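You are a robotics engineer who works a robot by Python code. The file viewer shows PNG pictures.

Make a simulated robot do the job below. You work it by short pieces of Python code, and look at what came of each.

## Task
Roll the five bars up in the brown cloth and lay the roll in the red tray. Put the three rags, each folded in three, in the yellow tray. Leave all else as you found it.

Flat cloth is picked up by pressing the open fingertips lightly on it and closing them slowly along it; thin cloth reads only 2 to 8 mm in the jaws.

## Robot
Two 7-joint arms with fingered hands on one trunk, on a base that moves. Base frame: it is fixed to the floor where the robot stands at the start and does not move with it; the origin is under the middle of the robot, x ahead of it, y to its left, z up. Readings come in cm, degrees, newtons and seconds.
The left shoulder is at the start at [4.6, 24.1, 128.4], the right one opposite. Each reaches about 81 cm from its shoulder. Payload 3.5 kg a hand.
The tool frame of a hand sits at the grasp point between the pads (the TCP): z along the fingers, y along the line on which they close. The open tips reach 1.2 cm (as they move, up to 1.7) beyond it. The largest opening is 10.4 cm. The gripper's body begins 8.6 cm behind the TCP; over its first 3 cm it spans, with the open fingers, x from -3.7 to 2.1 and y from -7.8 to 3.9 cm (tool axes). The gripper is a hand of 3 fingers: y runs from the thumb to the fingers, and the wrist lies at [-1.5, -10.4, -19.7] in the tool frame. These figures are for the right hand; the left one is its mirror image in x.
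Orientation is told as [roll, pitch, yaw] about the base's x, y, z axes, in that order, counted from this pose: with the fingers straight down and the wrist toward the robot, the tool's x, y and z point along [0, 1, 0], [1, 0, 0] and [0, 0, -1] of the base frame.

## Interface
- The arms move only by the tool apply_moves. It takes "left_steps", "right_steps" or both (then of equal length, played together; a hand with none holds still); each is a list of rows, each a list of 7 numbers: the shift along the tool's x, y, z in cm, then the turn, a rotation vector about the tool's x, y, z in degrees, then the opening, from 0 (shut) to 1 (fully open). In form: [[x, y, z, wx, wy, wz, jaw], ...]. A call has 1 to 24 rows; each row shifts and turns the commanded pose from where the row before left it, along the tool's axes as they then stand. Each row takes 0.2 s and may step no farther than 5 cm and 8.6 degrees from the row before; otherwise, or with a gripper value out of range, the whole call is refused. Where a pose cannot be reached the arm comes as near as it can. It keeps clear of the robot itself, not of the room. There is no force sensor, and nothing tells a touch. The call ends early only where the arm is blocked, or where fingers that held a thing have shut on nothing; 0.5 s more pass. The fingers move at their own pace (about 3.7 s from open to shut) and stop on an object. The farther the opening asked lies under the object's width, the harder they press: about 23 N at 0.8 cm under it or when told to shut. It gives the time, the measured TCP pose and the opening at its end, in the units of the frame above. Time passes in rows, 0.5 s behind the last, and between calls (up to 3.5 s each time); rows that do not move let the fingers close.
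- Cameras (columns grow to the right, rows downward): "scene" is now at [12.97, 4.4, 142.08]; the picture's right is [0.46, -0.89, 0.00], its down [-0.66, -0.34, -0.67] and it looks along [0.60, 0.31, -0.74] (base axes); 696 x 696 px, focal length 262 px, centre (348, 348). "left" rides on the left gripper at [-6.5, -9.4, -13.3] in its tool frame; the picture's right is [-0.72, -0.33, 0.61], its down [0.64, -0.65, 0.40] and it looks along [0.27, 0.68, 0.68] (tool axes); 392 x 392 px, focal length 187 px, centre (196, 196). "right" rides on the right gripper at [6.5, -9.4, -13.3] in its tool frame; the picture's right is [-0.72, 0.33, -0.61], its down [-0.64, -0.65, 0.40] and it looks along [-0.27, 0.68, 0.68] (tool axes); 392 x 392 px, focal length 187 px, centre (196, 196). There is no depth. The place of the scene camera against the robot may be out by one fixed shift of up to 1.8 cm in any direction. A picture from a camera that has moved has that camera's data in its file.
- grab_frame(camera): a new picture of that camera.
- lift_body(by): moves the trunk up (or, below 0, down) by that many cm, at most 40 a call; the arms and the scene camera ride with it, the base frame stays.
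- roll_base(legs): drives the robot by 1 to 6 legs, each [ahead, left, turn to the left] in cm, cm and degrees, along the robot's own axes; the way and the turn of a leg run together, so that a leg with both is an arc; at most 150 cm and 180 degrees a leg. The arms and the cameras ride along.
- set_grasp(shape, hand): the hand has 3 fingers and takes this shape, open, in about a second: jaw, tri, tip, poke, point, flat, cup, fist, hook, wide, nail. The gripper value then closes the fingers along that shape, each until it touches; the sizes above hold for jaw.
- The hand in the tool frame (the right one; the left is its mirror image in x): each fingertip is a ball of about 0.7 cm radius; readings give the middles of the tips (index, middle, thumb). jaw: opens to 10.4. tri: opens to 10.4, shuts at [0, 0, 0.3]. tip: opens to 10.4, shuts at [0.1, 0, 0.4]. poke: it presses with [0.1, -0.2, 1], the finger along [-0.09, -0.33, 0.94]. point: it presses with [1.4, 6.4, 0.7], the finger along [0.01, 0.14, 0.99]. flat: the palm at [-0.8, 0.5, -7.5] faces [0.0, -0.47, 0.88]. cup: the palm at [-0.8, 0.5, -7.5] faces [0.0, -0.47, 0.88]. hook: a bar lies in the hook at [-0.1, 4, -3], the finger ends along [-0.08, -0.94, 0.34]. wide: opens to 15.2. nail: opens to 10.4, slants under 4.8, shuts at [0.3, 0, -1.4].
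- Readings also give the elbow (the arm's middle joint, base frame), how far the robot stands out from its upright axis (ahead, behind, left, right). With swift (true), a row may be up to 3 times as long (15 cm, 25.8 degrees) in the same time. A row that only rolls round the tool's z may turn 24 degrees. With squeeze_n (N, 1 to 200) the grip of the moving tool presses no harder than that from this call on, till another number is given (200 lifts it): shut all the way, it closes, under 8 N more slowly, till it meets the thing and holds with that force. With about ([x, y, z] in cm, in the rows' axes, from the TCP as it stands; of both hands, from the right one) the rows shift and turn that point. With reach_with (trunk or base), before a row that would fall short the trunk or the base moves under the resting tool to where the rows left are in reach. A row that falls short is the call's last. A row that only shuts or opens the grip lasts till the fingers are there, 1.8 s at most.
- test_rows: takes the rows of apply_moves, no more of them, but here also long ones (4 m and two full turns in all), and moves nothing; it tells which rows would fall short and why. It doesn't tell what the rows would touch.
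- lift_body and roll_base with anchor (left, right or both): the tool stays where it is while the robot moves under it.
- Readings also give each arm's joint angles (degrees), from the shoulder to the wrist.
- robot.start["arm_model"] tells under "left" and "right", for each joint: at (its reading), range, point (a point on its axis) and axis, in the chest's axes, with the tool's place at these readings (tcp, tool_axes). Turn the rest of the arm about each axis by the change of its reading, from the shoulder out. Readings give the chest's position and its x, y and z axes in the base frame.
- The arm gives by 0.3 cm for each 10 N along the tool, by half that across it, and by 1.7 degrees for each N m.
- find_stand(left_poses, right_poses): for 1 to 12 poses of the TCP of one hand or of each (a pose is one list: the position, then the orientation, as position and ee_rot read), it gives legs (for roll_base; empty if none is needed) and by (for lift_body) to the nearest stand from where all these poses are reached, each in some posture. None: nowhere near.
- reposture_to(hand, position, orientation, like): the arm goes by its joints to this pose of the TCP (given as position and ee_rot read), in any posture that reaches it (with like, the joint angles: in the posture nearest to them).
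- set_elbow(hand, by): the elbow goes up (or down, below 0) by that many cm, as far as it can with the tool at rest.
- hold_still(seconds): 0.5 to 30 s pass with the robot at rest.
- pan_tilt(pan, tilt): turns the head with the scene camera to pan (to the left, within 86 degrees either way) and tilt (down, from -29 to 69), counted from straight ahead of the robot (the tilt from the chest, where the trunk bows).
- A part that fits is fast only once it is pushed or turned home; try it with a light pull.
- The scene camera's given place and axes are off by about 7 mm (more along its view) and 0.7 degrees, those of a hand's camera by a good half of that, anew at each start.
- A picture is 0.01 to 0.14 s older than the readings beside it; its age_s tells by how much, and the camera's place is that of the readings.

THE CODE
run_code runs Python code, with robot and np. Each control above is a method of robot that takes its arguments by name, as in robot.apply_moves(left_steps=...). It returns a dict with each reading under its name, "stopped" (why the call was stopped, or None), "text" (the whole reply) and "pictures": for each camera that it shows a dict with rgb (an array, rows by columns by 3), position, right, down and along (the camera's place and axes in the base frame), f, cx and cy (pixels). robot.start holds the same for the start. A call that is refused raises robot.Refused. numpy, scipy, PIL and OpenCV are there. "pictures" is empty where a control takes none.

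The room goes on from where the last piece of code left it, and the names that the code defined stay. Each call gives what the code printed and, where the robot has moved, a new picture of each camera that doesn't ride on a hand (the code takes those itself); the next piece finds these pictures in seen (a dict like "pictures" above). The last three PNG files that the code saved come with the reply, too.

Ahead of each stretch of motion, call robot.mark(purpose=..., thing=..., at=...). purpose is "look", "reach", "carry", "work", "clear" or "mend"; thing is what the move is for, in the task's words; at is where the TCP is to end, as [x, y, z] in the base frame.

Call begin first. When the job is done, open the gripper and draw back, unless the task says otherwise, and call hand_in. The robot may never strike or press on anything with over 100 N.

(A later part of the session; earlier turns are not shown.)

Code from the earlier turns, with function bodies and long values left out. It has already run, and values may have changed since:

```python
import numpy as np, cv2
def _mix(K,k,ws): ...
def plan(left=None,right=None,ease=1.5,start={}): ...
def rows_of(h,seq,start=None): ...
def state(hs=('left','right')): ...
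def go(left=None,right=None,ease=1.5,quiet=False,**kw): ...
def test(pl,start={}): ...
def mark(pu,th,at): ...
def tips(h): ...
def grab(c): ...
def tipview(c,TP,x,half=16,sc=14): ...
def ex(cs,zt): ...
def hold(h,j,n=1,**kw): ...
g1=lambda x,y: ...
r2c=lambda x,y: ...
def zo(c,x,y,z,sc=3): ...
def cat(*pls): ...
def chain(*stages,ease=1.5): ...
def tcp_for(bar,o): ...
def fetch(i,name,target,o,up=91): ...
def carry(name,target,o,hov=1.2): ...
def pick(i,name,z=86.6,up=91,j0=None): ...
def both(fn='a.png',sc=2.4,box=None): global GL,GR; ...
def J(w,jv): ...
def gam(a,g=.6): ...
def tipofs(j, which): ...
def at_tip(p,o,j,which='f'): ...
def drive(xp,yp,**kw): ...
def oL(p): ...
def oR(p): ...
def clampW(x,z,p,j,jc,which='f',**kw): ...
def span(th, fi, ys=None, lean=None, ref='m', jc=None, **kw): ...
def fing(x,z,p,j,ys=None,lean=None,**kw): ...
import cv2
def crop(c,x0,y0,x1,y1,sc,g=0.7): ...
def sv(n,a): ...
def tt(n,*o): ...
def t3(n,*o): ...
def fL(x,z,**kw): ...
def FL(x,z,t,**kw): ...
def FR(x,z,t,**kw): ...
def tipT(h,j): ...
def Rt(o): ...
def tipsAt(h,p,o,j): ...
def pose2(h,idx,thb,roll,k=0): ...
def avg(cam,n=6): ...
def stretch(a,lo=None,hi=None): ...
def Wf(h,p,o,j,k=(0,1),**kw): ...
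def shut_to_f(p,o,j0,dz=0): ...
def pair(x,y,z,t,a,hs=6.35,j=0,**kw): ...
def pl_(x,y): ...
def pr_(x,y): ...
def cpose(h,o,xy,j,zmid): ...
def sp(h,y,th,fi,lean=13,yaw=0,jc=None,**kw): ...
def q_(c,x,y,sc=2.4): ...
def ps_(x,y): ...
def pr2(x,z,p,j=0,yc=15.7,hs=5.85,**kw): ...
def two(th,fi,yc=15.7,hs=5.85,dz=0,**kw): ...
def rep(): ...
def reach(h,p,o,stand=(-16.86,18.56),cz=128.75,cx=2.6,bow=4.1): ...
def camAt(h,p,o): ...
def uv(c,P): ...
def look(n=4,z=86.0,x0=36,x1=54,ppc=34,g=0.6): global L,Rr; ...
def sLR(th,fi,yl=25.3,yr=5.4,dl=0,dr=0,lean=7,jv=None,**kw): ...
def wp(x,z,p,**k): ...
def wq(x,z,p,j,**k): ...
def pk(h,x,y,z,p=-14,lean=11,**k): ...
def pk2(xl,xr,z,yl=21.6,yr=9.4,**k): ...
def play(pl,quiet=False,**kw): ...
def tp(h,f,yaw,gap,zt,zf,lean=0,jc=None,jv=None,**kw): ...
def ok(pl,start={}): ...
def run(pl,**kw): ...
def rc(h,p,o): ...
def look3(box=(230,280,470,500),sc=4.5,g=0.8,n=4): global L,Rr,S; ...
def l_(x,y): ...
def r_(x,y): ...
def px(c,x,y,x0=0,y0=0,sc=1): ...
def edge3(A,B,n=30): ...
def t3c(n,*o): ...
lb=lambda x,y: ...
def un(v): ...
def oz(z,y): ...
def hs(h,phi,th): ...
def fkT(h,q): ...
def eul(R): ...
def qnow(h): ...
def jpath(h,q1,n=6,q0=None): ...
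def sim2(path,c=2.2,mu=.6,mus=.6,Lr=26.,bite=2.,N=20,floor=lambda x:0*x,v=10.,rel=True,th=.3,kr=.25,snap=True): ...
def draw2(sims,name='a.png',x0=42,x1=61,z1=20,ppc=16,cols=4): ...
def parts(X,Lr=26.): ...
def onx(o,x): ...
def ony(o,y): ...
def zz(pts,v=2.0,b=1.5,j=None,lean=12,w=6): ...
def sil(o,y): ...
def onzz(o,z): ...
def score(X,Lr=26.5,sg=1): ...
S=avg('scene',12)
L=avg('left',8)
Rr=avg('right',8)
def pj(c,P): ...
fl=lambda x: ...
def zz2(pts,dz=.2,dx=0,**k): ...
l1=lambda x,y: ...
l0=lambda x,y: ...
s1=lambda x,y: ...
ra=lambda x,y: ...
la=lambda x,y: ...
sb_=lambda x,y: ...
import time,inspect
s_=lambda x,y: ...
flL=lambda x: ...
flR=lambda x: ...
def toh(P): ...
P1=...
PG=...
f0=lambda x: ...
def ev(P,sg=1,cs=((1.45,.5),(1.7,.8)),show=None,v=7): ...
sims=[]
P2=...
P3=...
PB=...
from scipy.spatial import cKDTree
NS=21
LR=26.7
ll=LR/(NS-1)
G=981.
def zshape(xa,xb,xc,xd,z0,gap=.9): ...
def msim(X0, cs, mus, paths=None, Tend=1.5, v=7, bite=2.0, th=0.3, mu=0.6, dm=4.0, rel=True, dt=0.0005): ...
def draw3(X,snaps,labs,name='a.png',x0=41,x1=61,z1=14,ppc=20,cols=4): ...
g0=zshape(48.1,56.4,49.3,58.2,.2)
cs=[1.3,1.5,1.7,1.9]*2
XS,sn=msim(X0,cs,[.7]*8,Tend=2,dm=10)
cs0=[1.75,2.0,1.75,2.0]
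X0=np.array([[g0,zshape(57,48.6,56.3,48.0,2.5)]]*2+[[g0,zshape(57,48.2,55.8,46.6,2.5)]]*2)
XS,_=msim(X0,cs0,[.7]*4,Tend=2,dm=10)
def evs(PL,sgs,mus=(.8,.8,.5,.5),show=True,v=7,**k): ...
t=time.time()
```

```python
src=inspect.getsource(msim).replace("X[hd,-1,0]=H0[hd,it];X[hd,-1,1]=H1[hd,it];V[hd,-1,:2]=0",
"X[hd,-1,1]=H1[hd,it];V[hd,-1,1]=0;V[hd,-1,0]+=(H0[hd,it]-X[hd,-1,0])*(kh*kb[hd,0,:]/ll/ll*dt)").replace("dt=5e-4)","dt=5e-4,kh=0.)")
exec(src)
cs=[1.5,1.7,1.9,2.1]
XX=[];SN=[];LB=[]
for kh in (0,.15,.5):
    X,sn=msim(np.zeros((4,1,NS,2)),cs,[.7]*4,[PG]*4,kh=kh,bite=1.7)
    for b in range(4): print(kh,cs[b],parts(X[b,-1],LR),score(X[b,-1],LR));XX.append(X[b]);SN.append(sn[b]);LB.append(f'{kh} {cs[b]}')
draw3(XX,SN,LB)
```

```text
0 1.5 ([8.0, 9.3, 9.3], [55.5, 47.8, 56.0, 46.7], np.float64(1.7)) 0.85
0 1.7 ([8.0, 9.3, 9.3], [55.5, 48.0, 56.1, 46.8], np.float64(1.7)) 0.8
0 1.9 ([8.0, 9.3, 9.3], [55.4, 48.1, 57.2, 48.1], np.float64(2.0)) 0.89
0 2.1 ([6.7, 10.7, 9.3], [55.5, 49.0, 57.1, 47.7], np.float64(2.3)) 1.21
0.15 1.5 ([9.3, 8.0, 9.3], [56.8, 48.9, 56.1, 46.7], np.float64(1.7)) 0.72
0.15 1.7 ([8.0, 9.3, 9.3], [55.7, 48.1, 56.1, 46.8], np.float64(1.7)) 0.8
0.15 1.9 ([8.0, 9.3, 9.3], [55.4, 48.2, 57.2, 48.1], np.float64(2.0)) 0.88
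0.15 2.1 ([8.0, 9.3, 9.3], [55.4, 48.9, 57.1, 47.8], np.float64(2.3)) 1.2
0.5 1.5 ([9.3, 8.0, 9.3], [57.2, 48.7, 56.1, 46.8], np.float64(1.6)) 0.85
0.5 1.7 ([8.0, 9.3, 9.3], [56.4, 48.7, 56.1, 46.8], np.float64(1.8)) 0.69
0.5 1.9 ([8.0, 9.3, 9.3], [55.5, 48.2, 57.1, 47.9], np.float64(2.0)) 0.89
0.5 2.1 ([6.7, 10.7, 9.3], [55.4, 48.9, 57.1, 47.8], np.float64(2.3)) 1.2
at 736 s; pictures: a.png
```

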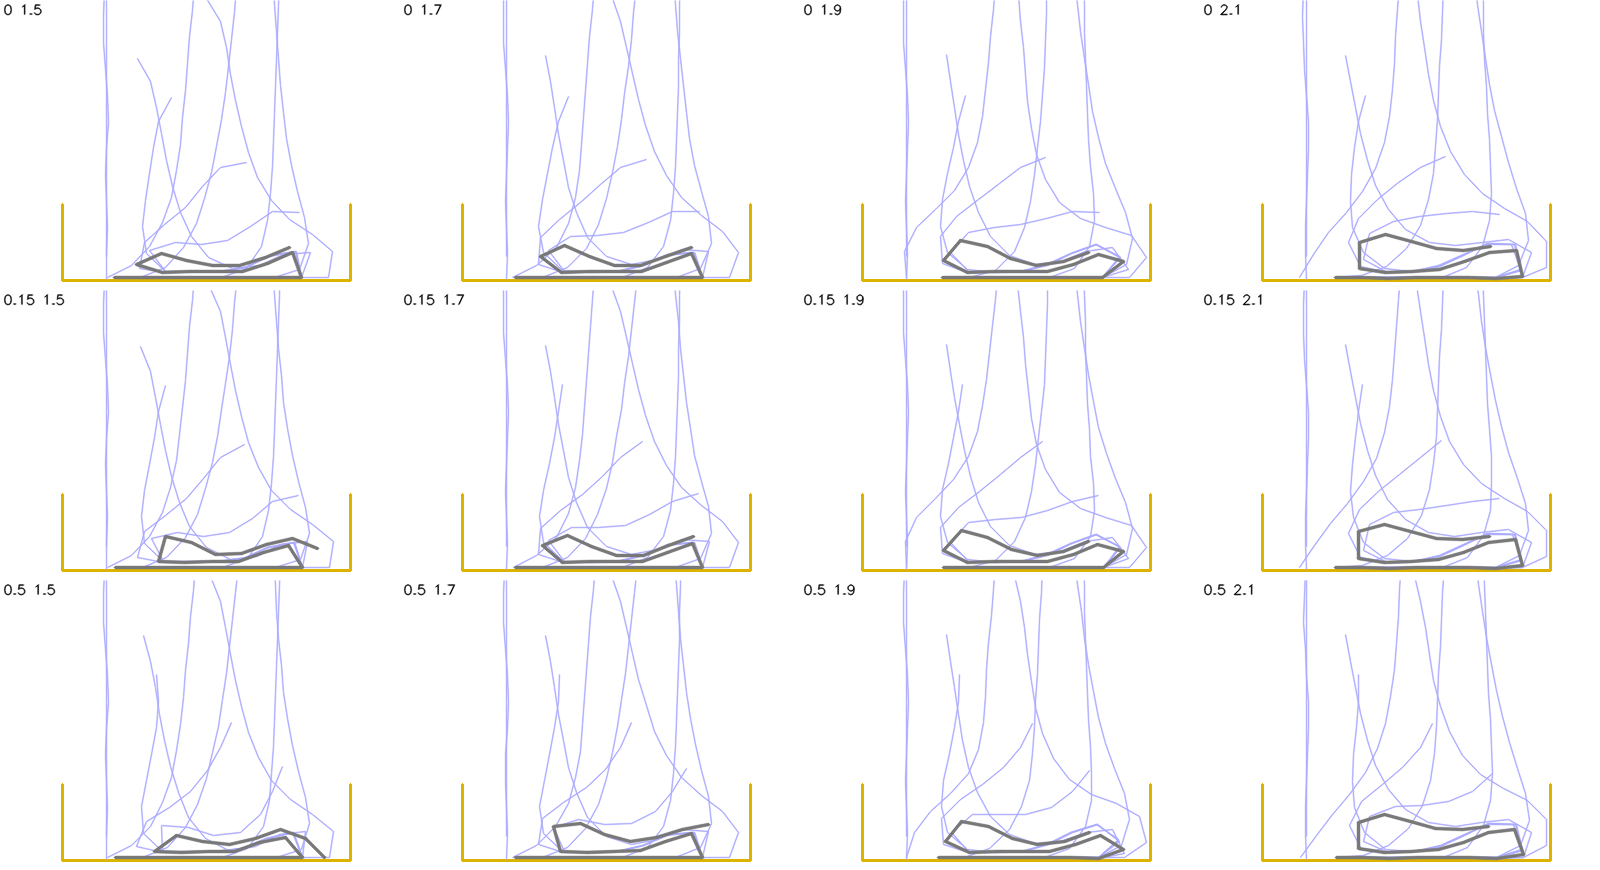

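```python
cs0=[1.65,1.95,1.95,1.65]
X0=np.array([[g0,zshape(57,48.6,56.3,48.0,2.5)]]*2+[[g0,zshape(57,48.2,55.8,46.6,2.5)]]*2)
XS,_=msim(X0,cs0,[.7]*4,Tend=2,dm=10)
pit=lambda x:float(np.interp(x,[48.5,52,55],[-10,-16,-23]))
def fam(q):
    xh,zt,x1,z1,x2,z2,x3,z3=q
    P=[(xh,max(112.5,zt+.5)),(xh,zt),(xh+4,zt-1.1),(x1-1.2,min(zt-2.8,z1+5.5)),(x1,z1+2.7),(x1-.4,z1),((x1+x2)/2+.3,(z1+z2)/2-.2),(x2,z2),(x2+.4,z2-1.8),((x2+x3)/2+.5,(z2-1.8+z3)/2+.3),(x3,z3)]
    return [(round(x,1),round(z,1),round(pit(x))) for x,z in P]
rng=np.random.default_rng(0)
mq=np.array([47.3,111,54.2,102.8,48,95.3,54.3,89.3]);sq=np.array([.6,.4,.7,.9,.7,.9,.7,.4]);HIST=[]
def gen(n=12):
    global mq,sq
    Q=mq+sq*rng.standard_normal((n,8));Q[0]=mq;Q[:,7]=np.clip(Q[:,7],88.6,91);Q[:,6]=np.minimum(Q[:,6],55.5)
    sc=evs([fam(q) for q in Q],[1]*n,show=False,kh=.5,bite=2.2,Tend=1.0)
    for q,s in zip(Q,sc): HIST.append((s.mean()+.3*s.max(),q,s))
    b=sorted(HIST[-3*n:],key=lambda h:h[0])[:6];Bq=np.array([h[1] for h in b]);mq=Bq.mean(0);sq=.7*sq+.3*np.maximum(Bq.std(0),.2)
    print(sc[0],b[0][1].round(1),b[0][2],mq.round(1))
t=time.time();gen();gen();print(time.time()-t)
```

```text
[1.52 3.47 4.94 1.19] [ 46.9 110.5  53.8 102.8  46.4  95.1  53.4  89. ] [0.46 0.28 0.74 0.84] [ 47.2 111.   54.4 102.6  47.5  95.5  54.5  89.6]
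[0.88 1.64 4.2  0.81] [ 46.9 110.5  53.8 102.8  46.4  95.1  53.4  89. ] [0.46 0.28 0.74 0.84] [ 47.4 110.6  53.9 102.5  46.9  96.   54.2  89.7]
105.69949221611023
at 736 s; pictures: none, as the robot has not moved
```

```python
mq=np.array([46.9,110.5,53.8,102.6,46.5,95.2,53.6,89.1]);sq=np.array([.5,.3,.5,.6,.5,.6,.5,.3])
gen();gen()
for h in sorted(HIST,key=lambda h:h[0])[:22]: print(round(h[0],2),h[1].round(1),h[2])
```

```text
[0.53 0.3  0.43 0.85] [ 46.9 110.5  53.8 102.6  46.5  95.2  53.6  89.1] [0.53 0.3  0.43 0.85] [ 46.9 110.6  53.8 102.8  46.7  95.4  53.8  89.3]
[0.64 0.29 0.27 0.78] [ 46.9 110.6  53.8 102.8  46.7  95.4  53.8  89.3] [0.64 0.29 0.27 0.78] [ 46.8 110.6  53.9 102.9  46.4  95.2  53.5  89.2]
0.73 [ 46.9 110.6  53.8 102.8  46.7  95.4  53.8  89.3] [0.64 0.29 0.27 0.78]
0.75 [ 46.3 111.2  54.2 102.5  46.3  94.8  53.8  89. ] [0.4  0.36 0.69 0.71]
0.77 [ 47.  110.6  53.7 102.4  46.7  95.6  53.6  89.1] [0.54 0.32 0.2  0.91]
0.78 [ 46.9 110.5  53.8 102.6  46.5  95.2  53.6  89.1] [0.53 0.3  0.43 0.85]
0.83 [ 46.9 110.5  53.8 102.8  46.4  95.1  53.4  89. ] [0.46 0.28 0.74 0.84]
0.88 [ 46.6 110.5  53.4 104.   46.1  94.9  53.1  89. ] [0.4  0.49 0.85 0.76]
0.89 [ 47.4 110.3  54.2 102.9  46.3  95.2  53.3  89.5] [0.53 0.19 0.81 0.92]
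0.99 [ 47.4 110.7  53.9 101.8  47.1  95.9  54.7  89.8] [0.85 0.71 0.63 0.75]
0.99 [ 46.7 110.4  54.4 102.7  46.5  95.5  54.2  89.6] [1.06 0.53 0.81 0.3 ]
1.07 [ 46.9 110.6  53.6 102.9  47.7  96.6  54.5  90. ] [0.89 0.98 0.35 0.88]
1.13 [ 46.6 110.9  54.3 102.5  46.3  94.6  53.3  88.7] [0.35 0.97 0.74 1.11]
1.14 [ 47.5 111.   53.2 101.9  45.6  94.6  52.   88.8] [1.09 0.64 0.74 0.77]
1.18 [ 46.7 110.9  53.9 104.   46.1  95.5  53.5  89.3] [0.28 0.84 1.26 0.82]
1.21 [ 46.5 110.1  53.3 102.6  46.5  94.8  53.   89.5] [0.37 1.29 1.24 0.39]
1.22 [ 47.4 110.8  53.  102.5  46.9  96.4  54.3  89.6] [0.99 0.56 0.5  1.28]
1.3 [ 46.8 110.7  53.3 103.3  47.3  95.8  54.1  88.6] [0.73 0.89 1.29 0.76]
1.39 [ 46.6 110.3  53.  103.   46.9  94.9  53.7  88.7] [0.72 1.45 1.25 0.4 ]
1.57 [ 47.  110.5  53.3 103.   47.2  95.3  54.   89.1] [1.13 1.04 1.49 0.85]
1.6 [ 47.1 110.4  53.7 102.3  45.   95.3  53.1  88.8] [0.45 1.27 1.46 1.45]
1.71 [ 46.6 110.8  54.  102.5  47.1  96.2  53.2  89.1] [0.33 1.35 1.22 1.79]
1.74 [ 46.9 110.5  53.9 101.8  47.   95.2  54.   89.1] [0.73 0.99 1.62 1.65]
1.75 [ 47.  110.3  54.3 101.7  46.1  95.5  54.5  89.4] [1.22 1.14 1.48 1.38]
at 736 s; pictures: none, as the robot has not moved
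```

```python
PP=fam([46.9,110.6,53.9,102.8,46.5,95.2,53.7,89.2]);print(PP)
evs([PP],[1],kh=.5,bite=2.2)
YC,HW=52.4,10.9
pl=plan(**zz2([(42,115.3,-20),(46.7,114.6,-12)]+PP[1:],dz=-.4,v=1.6))
print(ok(pl),len(pl['left']))
```

```text
[(46.9, 112.5, -10), (46.9, 110.6, -10), (50.9, 109.5, -14), (52.7, 107.8, -18), (53.9, 105.5, -20), (53.5, 102.8, -20), (50.5, 98.8, -13), (46.5, 95.2, -10), (46.9, 93.4, -10), (50.6, 91.6, -14), (53.7, 89.2, -20)]
0 1.65 ([9.3, 8.0, 9.3], [54.7, 45.8, 53.6, 44.6], np.float64(2.6)) 0.59 0.73
0 1.95 ([8.0, 9.3, 9.3], [53.1, 45.3, 52.9, 44.3], np.float64(3.3)) 0.28 1.04
0 1.95 ([9.3, 9.3, 8.0], [52.9, 44.3, 52.2, 44.5], np.float64(3.5)) 0.54 1.03
0 1.65 ([8.0, 10.7, 8.0], [51.5, 44.3, 53.4, 45.8], np.float64(3.3)) 1.13 0.98
True 29
at 739 s; pictures: scene, a.png
```

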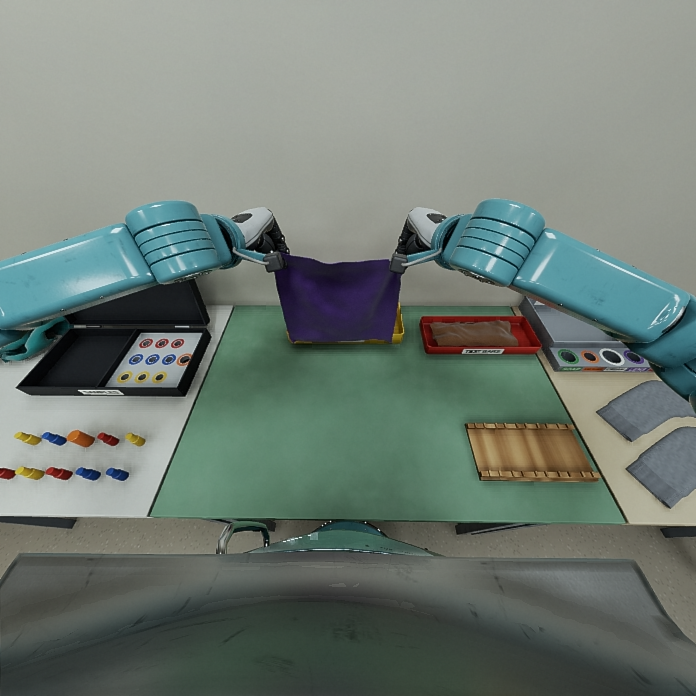

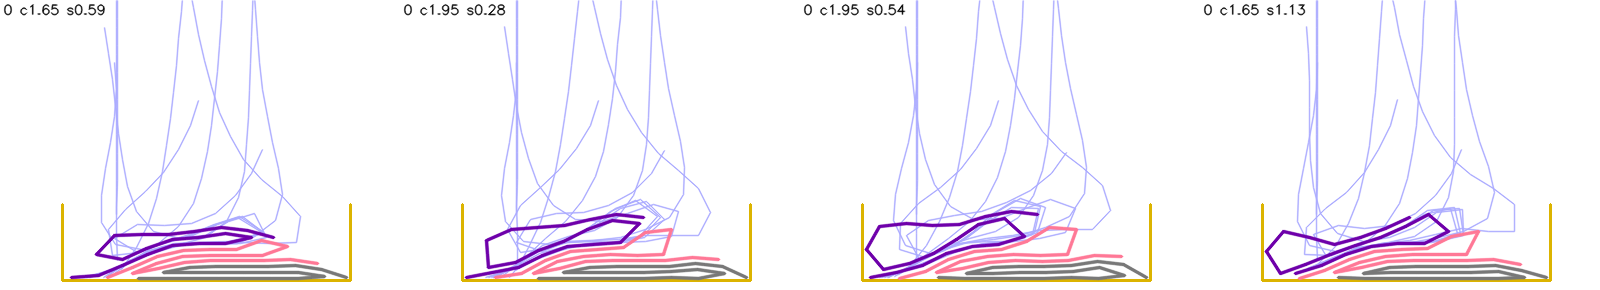

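```python
YC,HW=52.4,10.95
mark('carry','purple rag',(46.7,YC+HW,110.9))
r=run(plan(**zz2([(42.5,115.3,-18),(46.4,114.6,-11),(46.6,111.3,-10)],dz=-.5,dx=.3,v=1.8,b=2)),squeeze_n=7)
look3((250,220,450,420),5)
```

```text
rows 8 clock 740.9 wall 4
  left [ 47.05  63.5  110.64] [-12.1 -10.    0. ] grip 0.0 dP [ 0.15  0.15 -0.16] dR 0.1 q [ 83  30 -75  85  47 -62  62] elb [ 14.  89. 124.]
  right [ 46.32  41.39 111.71] [ 12.1 -10.    0.2] grip 0.0 dP [ 0.02 -0.06 -0.09] dR 0.2 q [ 77  30 -65  88  43 -68  58] elb [ 14.  16. 122.]
cams [ 35.2  60.  123.1] [ 34.5  45.  124.2]
at 741 s; pictures: scene, b.png, a.png
```

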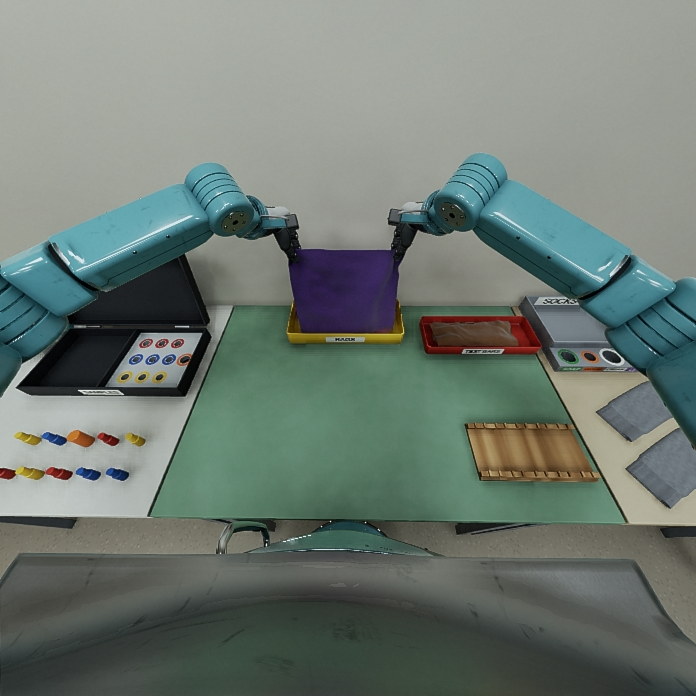

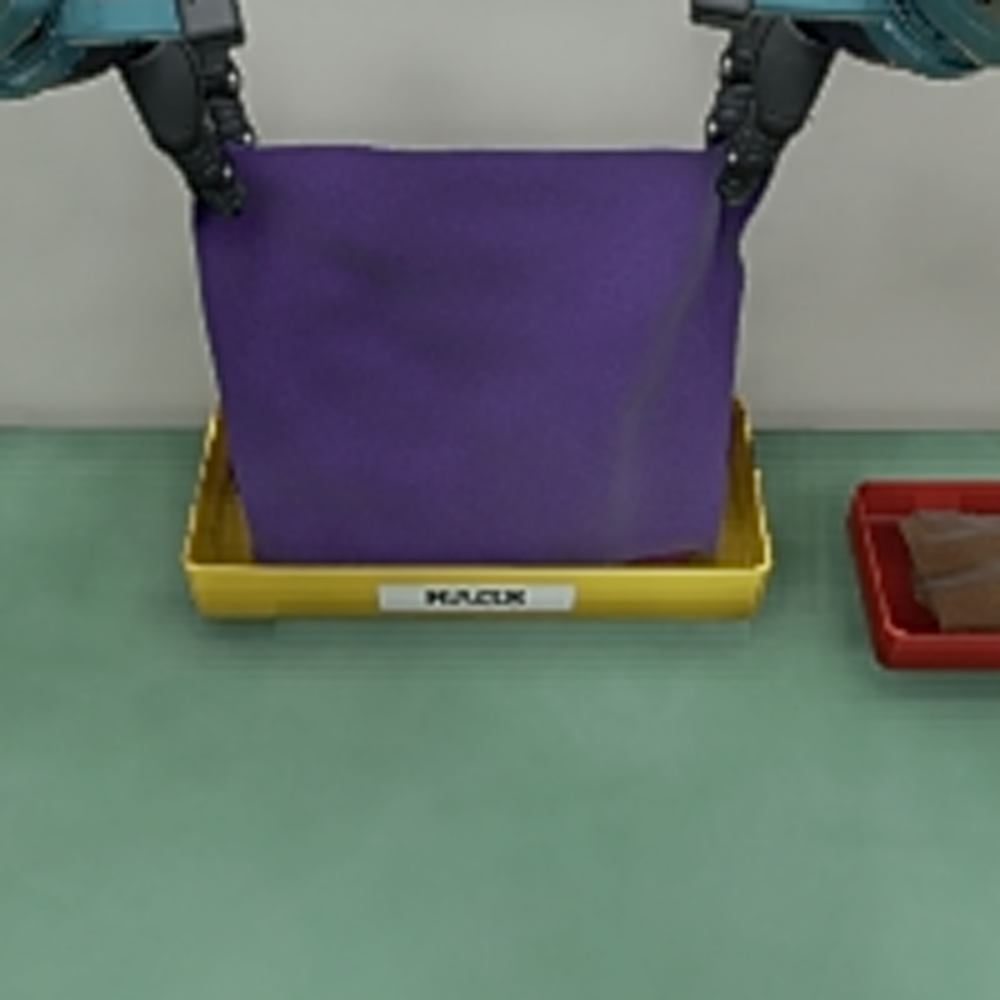

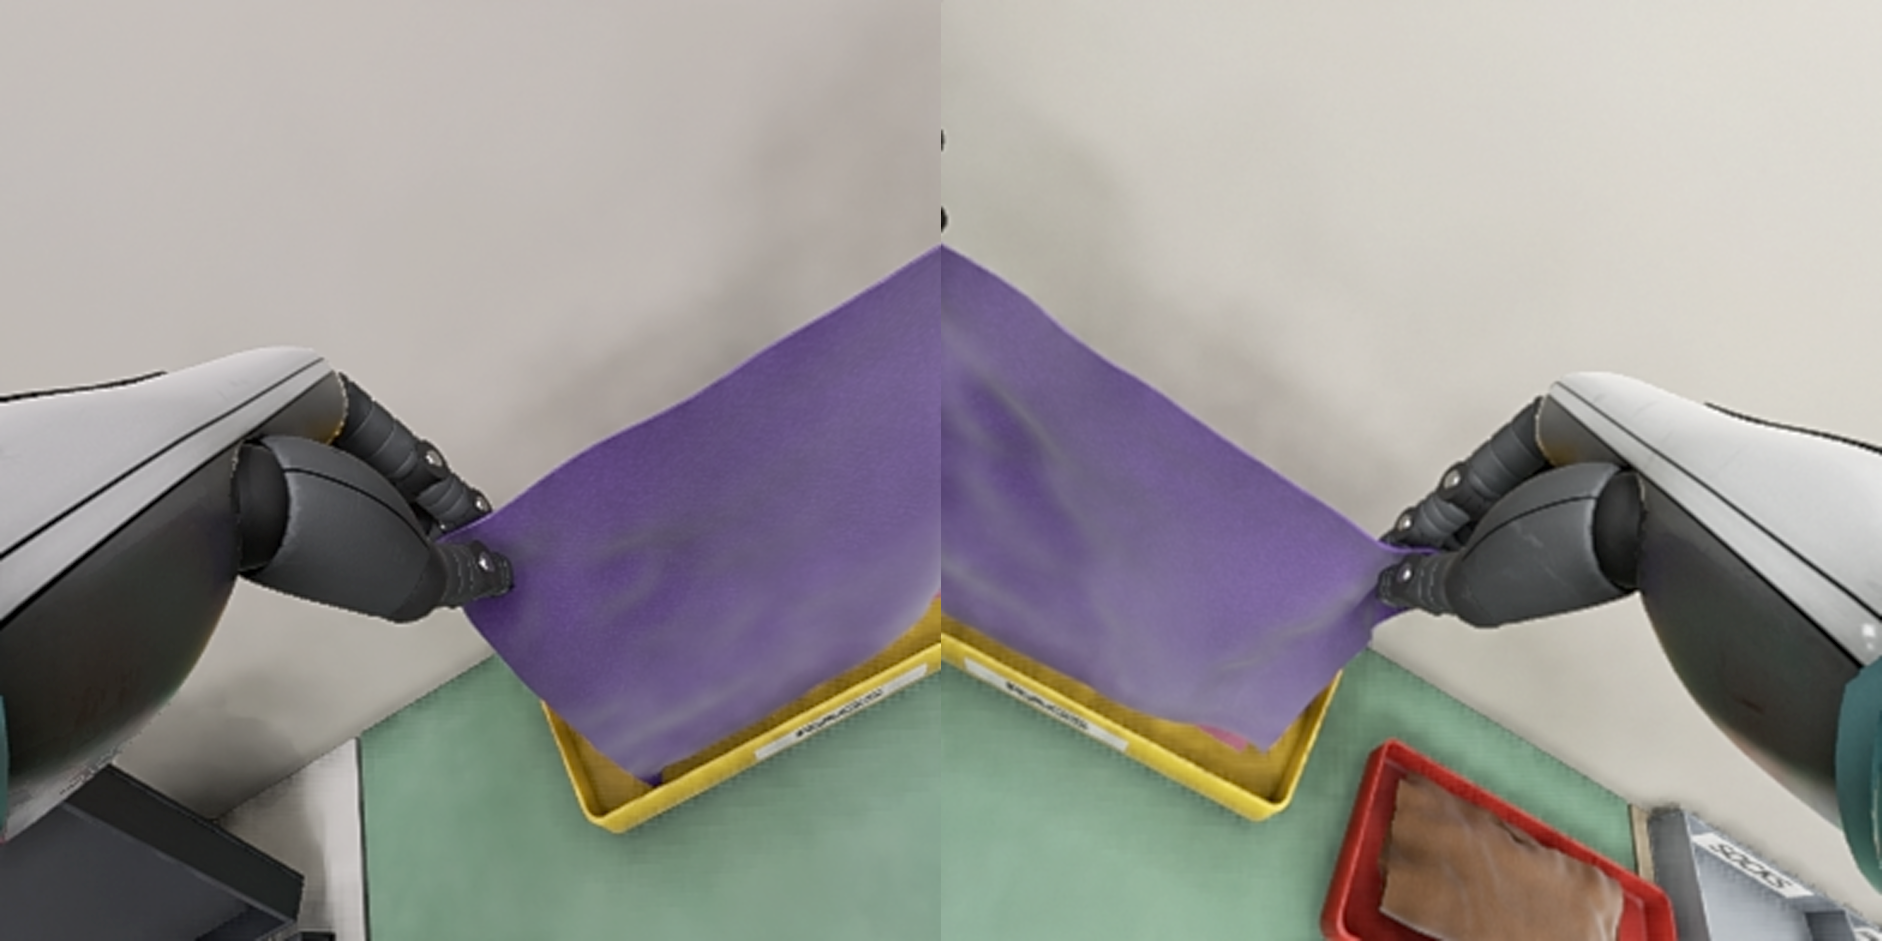

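```python
sv('a.png',np.hstack([crop(L,230,250,350,360,8,.7),crop(Rr,40,250,160,360,8,.7)]))
t3c('LR',s_(716,552),r_(1266,753))
t3c('Rm',s_(640,556),r_(1160,720))
```

```text
LR [47.05 39.08 86.27] [0.09, 0.09]
Rm [44.5  45.25 89.27] [1.35, 1.35]
at 741 s; pictures: a.png
```

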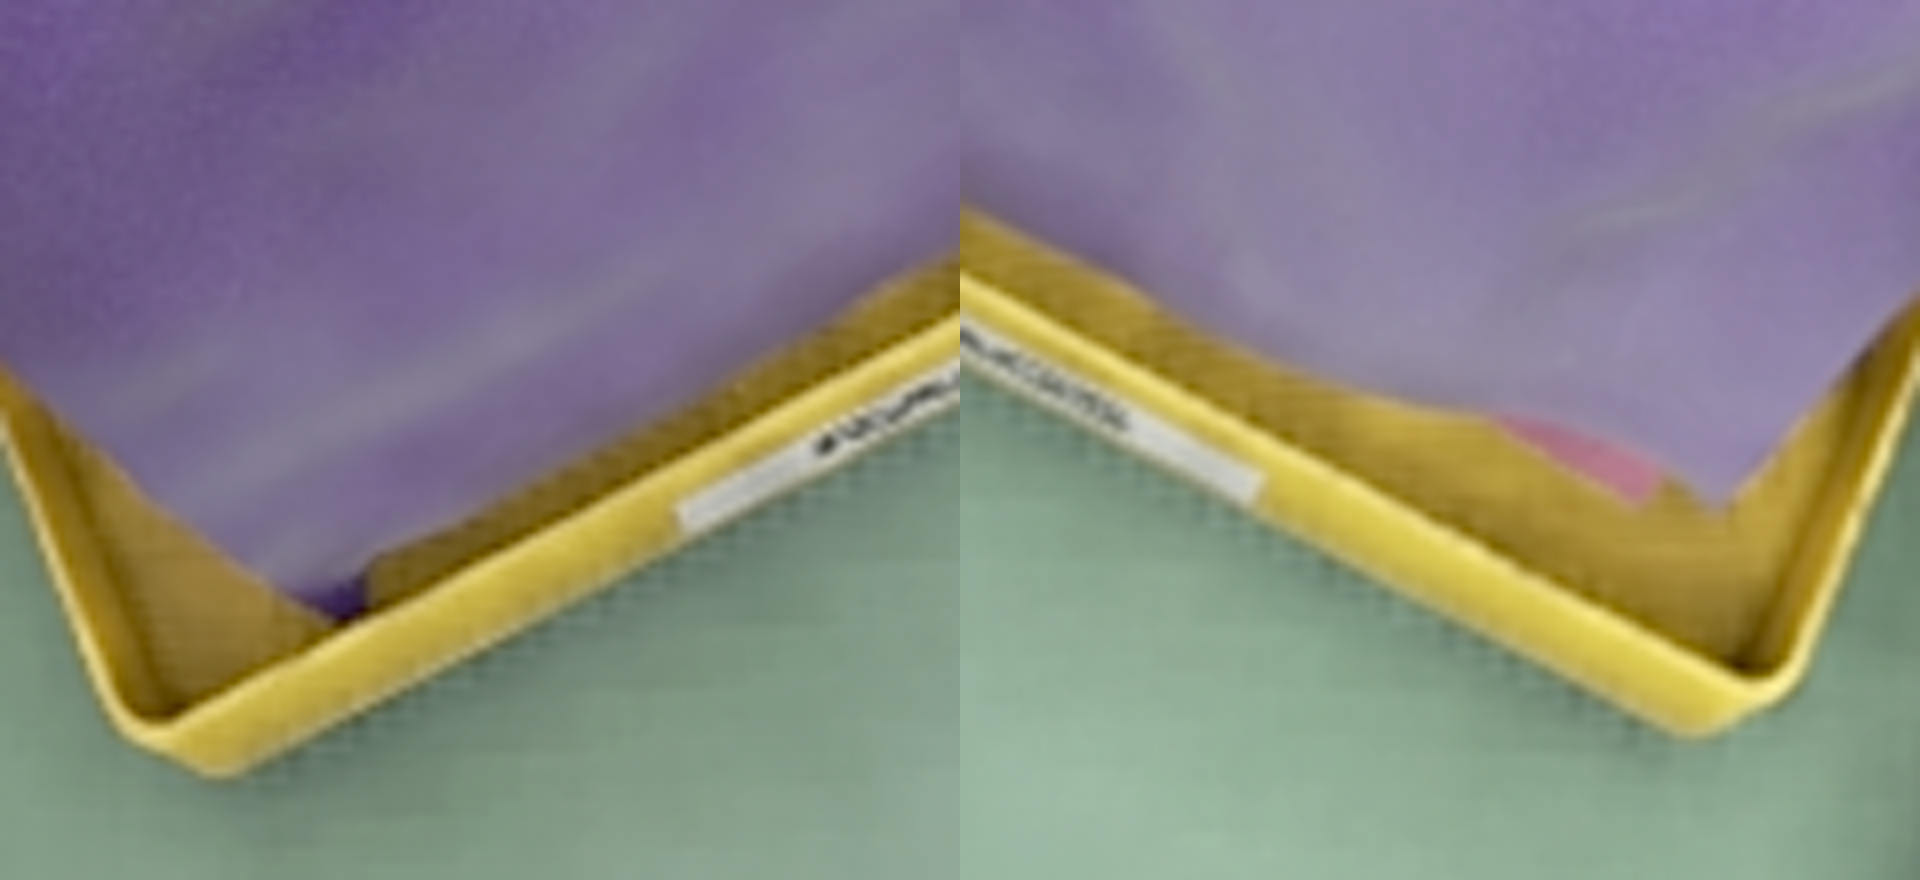

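```python
mark('work','purple rag',(53.2,YC+HW,106.3))
r=run(plan(**zz2([(46.9,110.3,-10),(50.9,109.2,-14),(52.7,107.6,-18),(53.4,106.4,-19)],dz=-.55,dx=.2,v=1.3,b=1)),squeeze_n=7)
look3((250,220,450,420),5)
```

```text
rows 9 clock 743.6 wall 6
  left [ 53.73  63.49 105.79] [-12.1 -18.9   0.2] grip 0.0 dP [ 0.13  0.14 -0.06] dR 0.2 q [ 78  23 -77  68  35 -44  62] elb [ 15.  86. 121.]
  right [ 53.18  41.31 106.87] [ 11.9 -19.2  -0.1] grip 0.0 dP [-0.02 -0.14 -0.08] dR 0.3 q [ 73  23 -68  71  32 -49  57] elb [ 15.  19. 119.]
cams [ 40.1  59.9 116.3] [ 39.6  45.1 117.4]
at 744 s; pictures: scene, b.png, a.png
```

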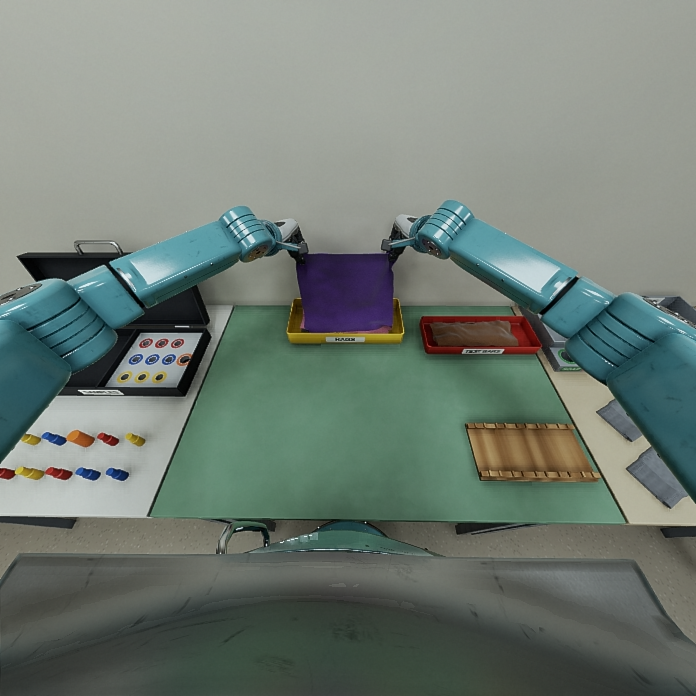

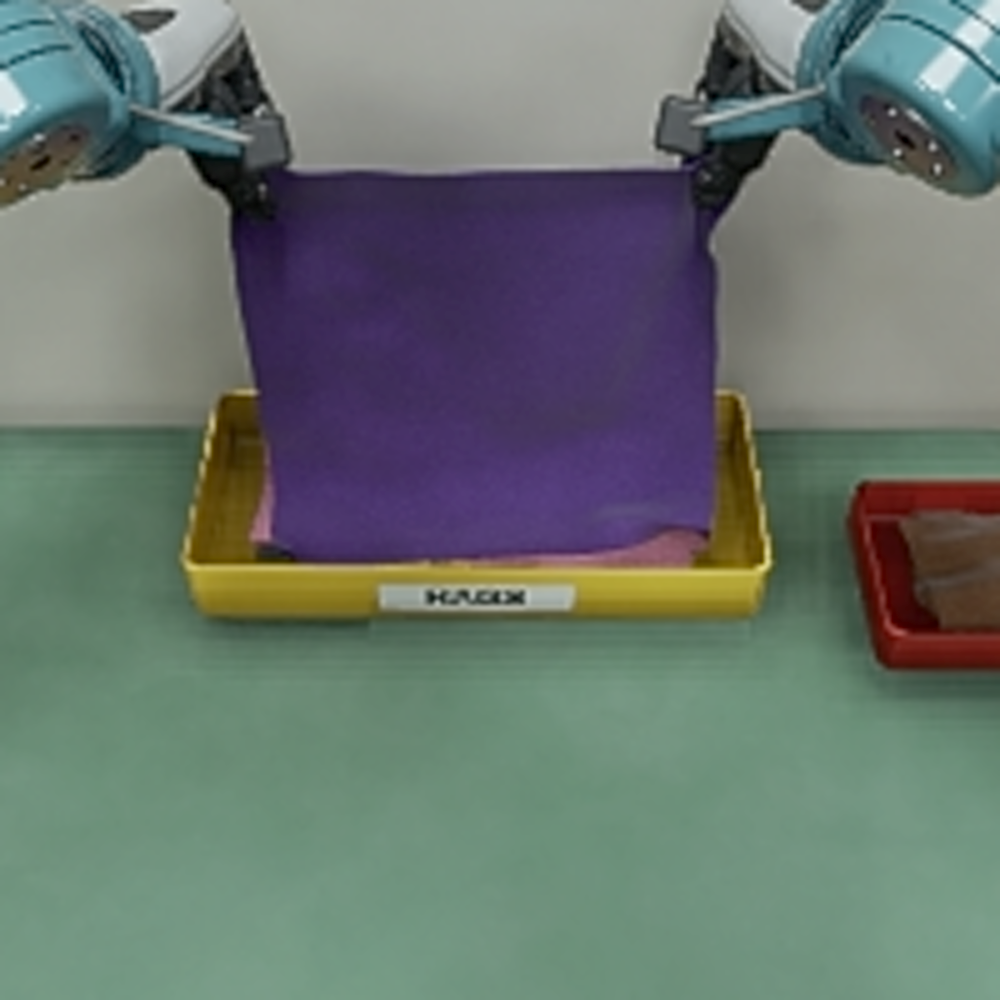

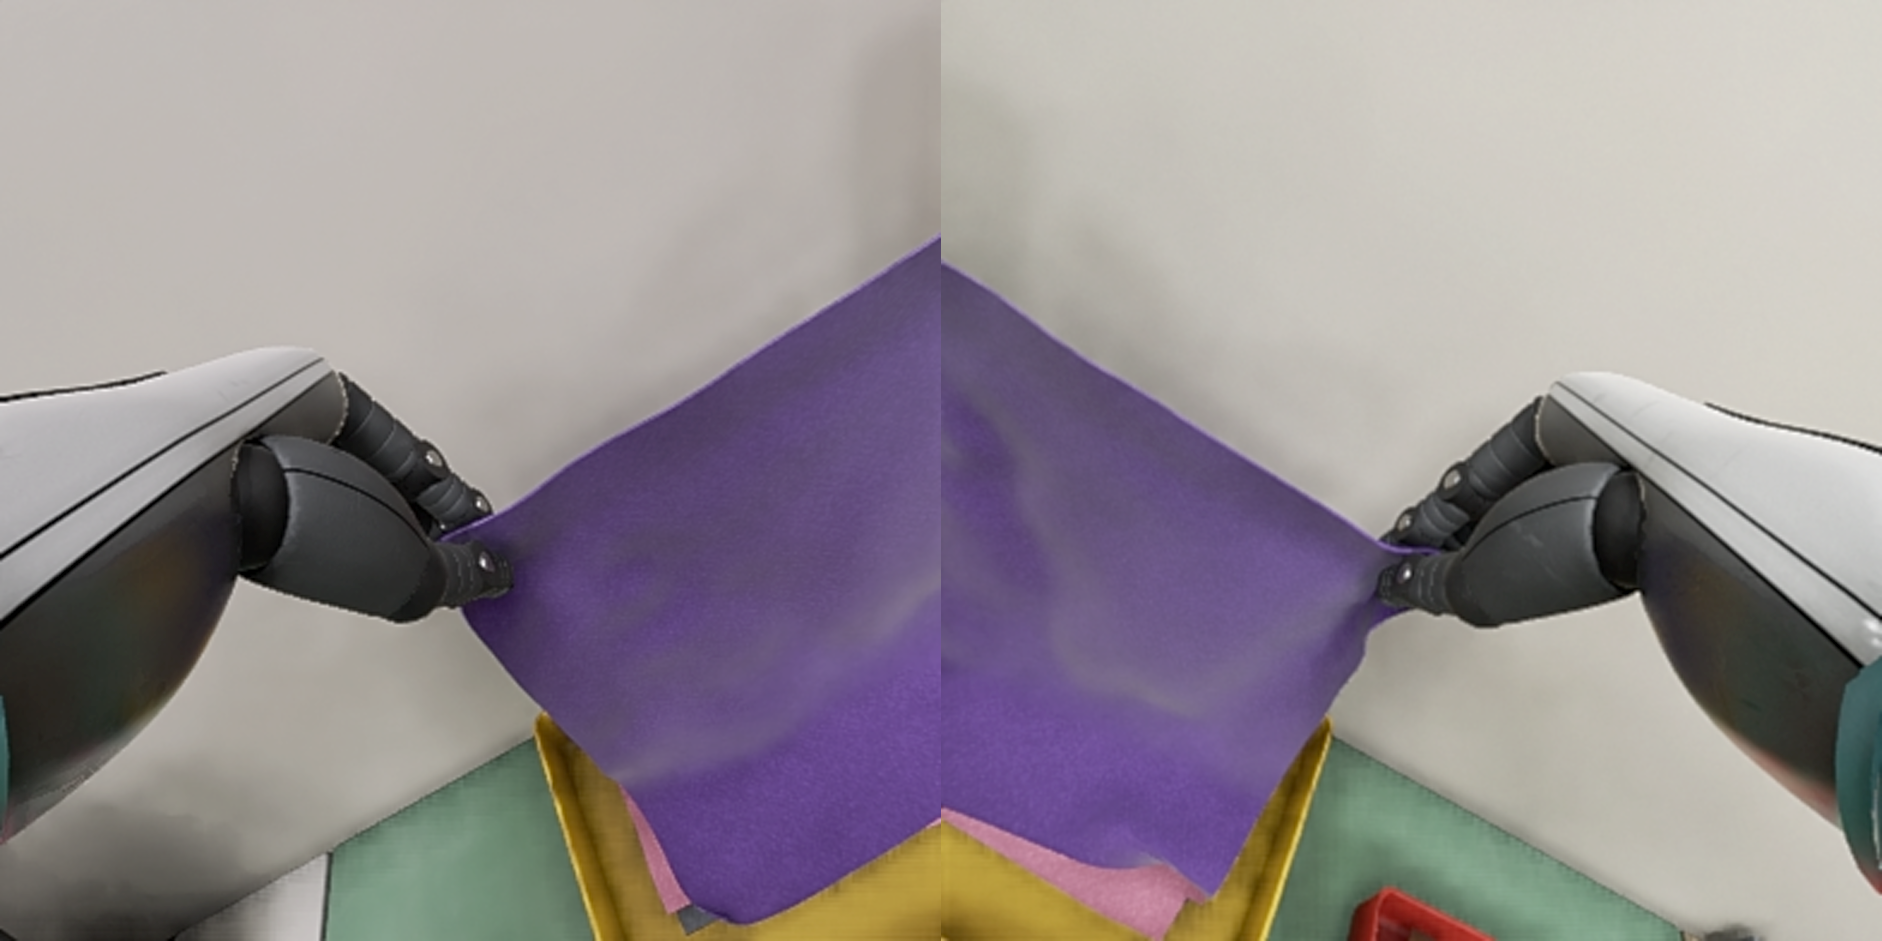

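```python
sv('a.png',np.hstack([crop(L,250,300,370,392,8,.7),crop(Rr,20,300,140,392,8,.7)]))
sv('b.png',crop(S,290,305,405,345,14,.7))
t3c('RC',s_(708,531),r_(1214,895))
t3c('Rh',s_(668,530),r_(1160,862))
t3c('Lc',s_(273,541),l_(692,902))
t3c('Lc2',s_(298,561),l_(745,922))
B=[s_(298,561),s_(400,561),s_(480,557),s_(560,554),s_(620,549),s_(650,538)]
edge3([l_(800,900),l_(870,858),l_(935,820),r_(960,815),r_(1040,847),r_(1110,866)],B)
```

```text
RC [48.82 39.29 86.12] [0.17, 0.17]
Rh [49.13 42.04 85.85] [0.27, 0.27]
Lc [48.47 65.2  85.47] [0.11, 0.11]
Lc2 [47.24 63.51 85.09] [0.21, 0.21]
[47.2 60.6 85.1] 0.04
[47.5 57.1 84.8] 0.01
[47.7 53.8 84.8] 0.02
[47.9 51.5 84.9] 0.03
[48.1 47.7 84.9] 0.01
[48.5 44.3 85. ] 0.01
at 744 s; pictures: a.png, b.png
```

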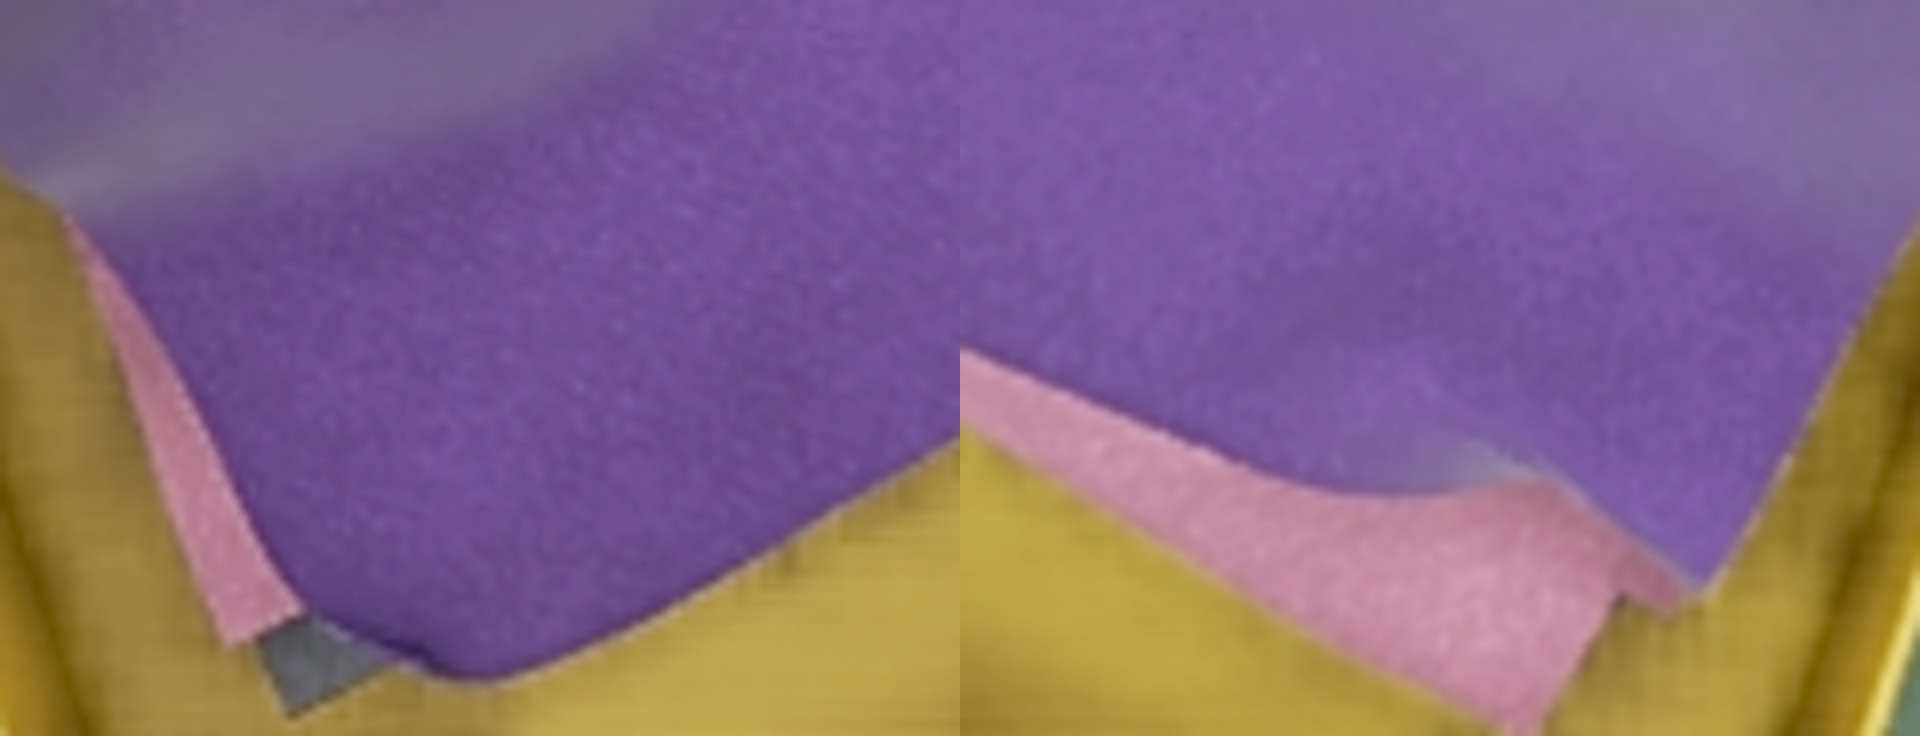

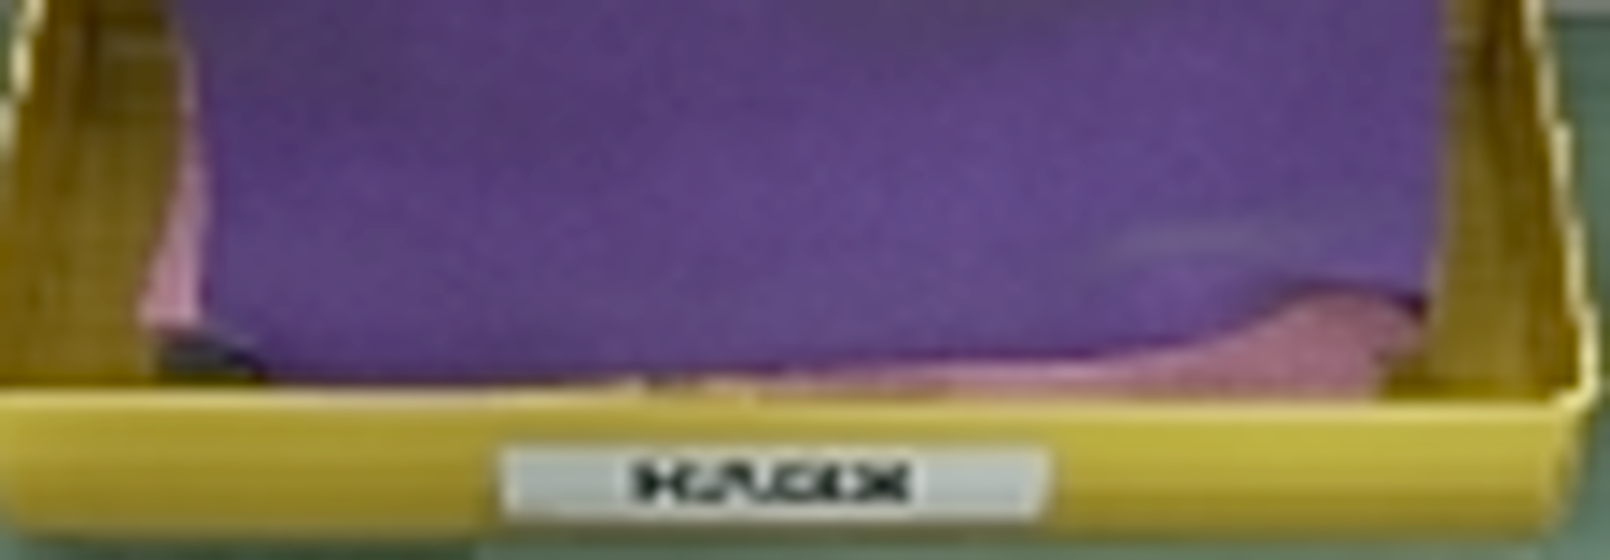

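```python
def pre(xh,zt): return [(xh,112.5,-10),(xh,zt,-10),(51.3,zt-1.1,-14),(52.9,108,-18),(53.4,106.4,-19)]
PL=[pre(46.9,110.3),pre(47.6,110.8),pre(48.4,111.3),pre(49,111.6)]
X0=np.concatenate([np.concatenate([XS,XS[:,:1]],1)]*4)
X,sn=msim(X0,cs0*4,[.8,.8,.5,.5]*4,[p for p in PL for _ in range(4)],rel=False,kh=.5,bite=2.2,Tend=.5)
print(X[:,-1,-1].round(1).reshape(4,4,2).tolist())
draw3(X,sn,[str(b) for b in range(16)])
# side edges
s_=lambda x,y: px(S,x,y,250,220,5)
edge3([l_(665,850),l_(645,815),l_(622,783),l_(590,752),l_(550,715),l_(510,670)],[s_(273,541),s_(272,500),s_(271,470),s_(266,430),s_(257,390),s_(246,330),s_(238,280),s_(232,240)])
print()
edge3([r_(1240,850),r_(1262,812),r_(1285,775),r_(1315,730),r_(1340,688)],[s_(708,531),s_(713,500),s_(714,450),s_(715,400),s_(717,330),s_(716,270)]);
```

```text
[[[46.0, 0.1], [45.9, 0.1], [45.6, 0.1], [46.2, 0.5]], [[46.3, 0.2], [46.1, 0.3], [45.8, 0.2], [46.6, 0.6]], [[46.8, 0.6], [46.1, 0.5], [47.7, 1.0], [46.8, 0.6]], [[47.5, 1.0], [49.4, 1.8], [49.4, 1.8], [47.4, 0.9]]]
[51.8 66.1 81.8] 0.17
[55.1 67.  78.2] 0.17
[59.7 68.4 73.2] 0.01
[53.9 65.8 90.7] 0.0
[53.2 65.7 96.2] 0.0
[53.5 65.6 99.9] 0.0

[49.8 39.4 89.1] 0.0
[51.  39.5 90.7] 0.0
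[51.7 39.7 93.2] 0.0
[52.3 39.9 96.6] 0.01
[53.  40.2 99.2] 0.0
at 744 s; pictures: a.png
```

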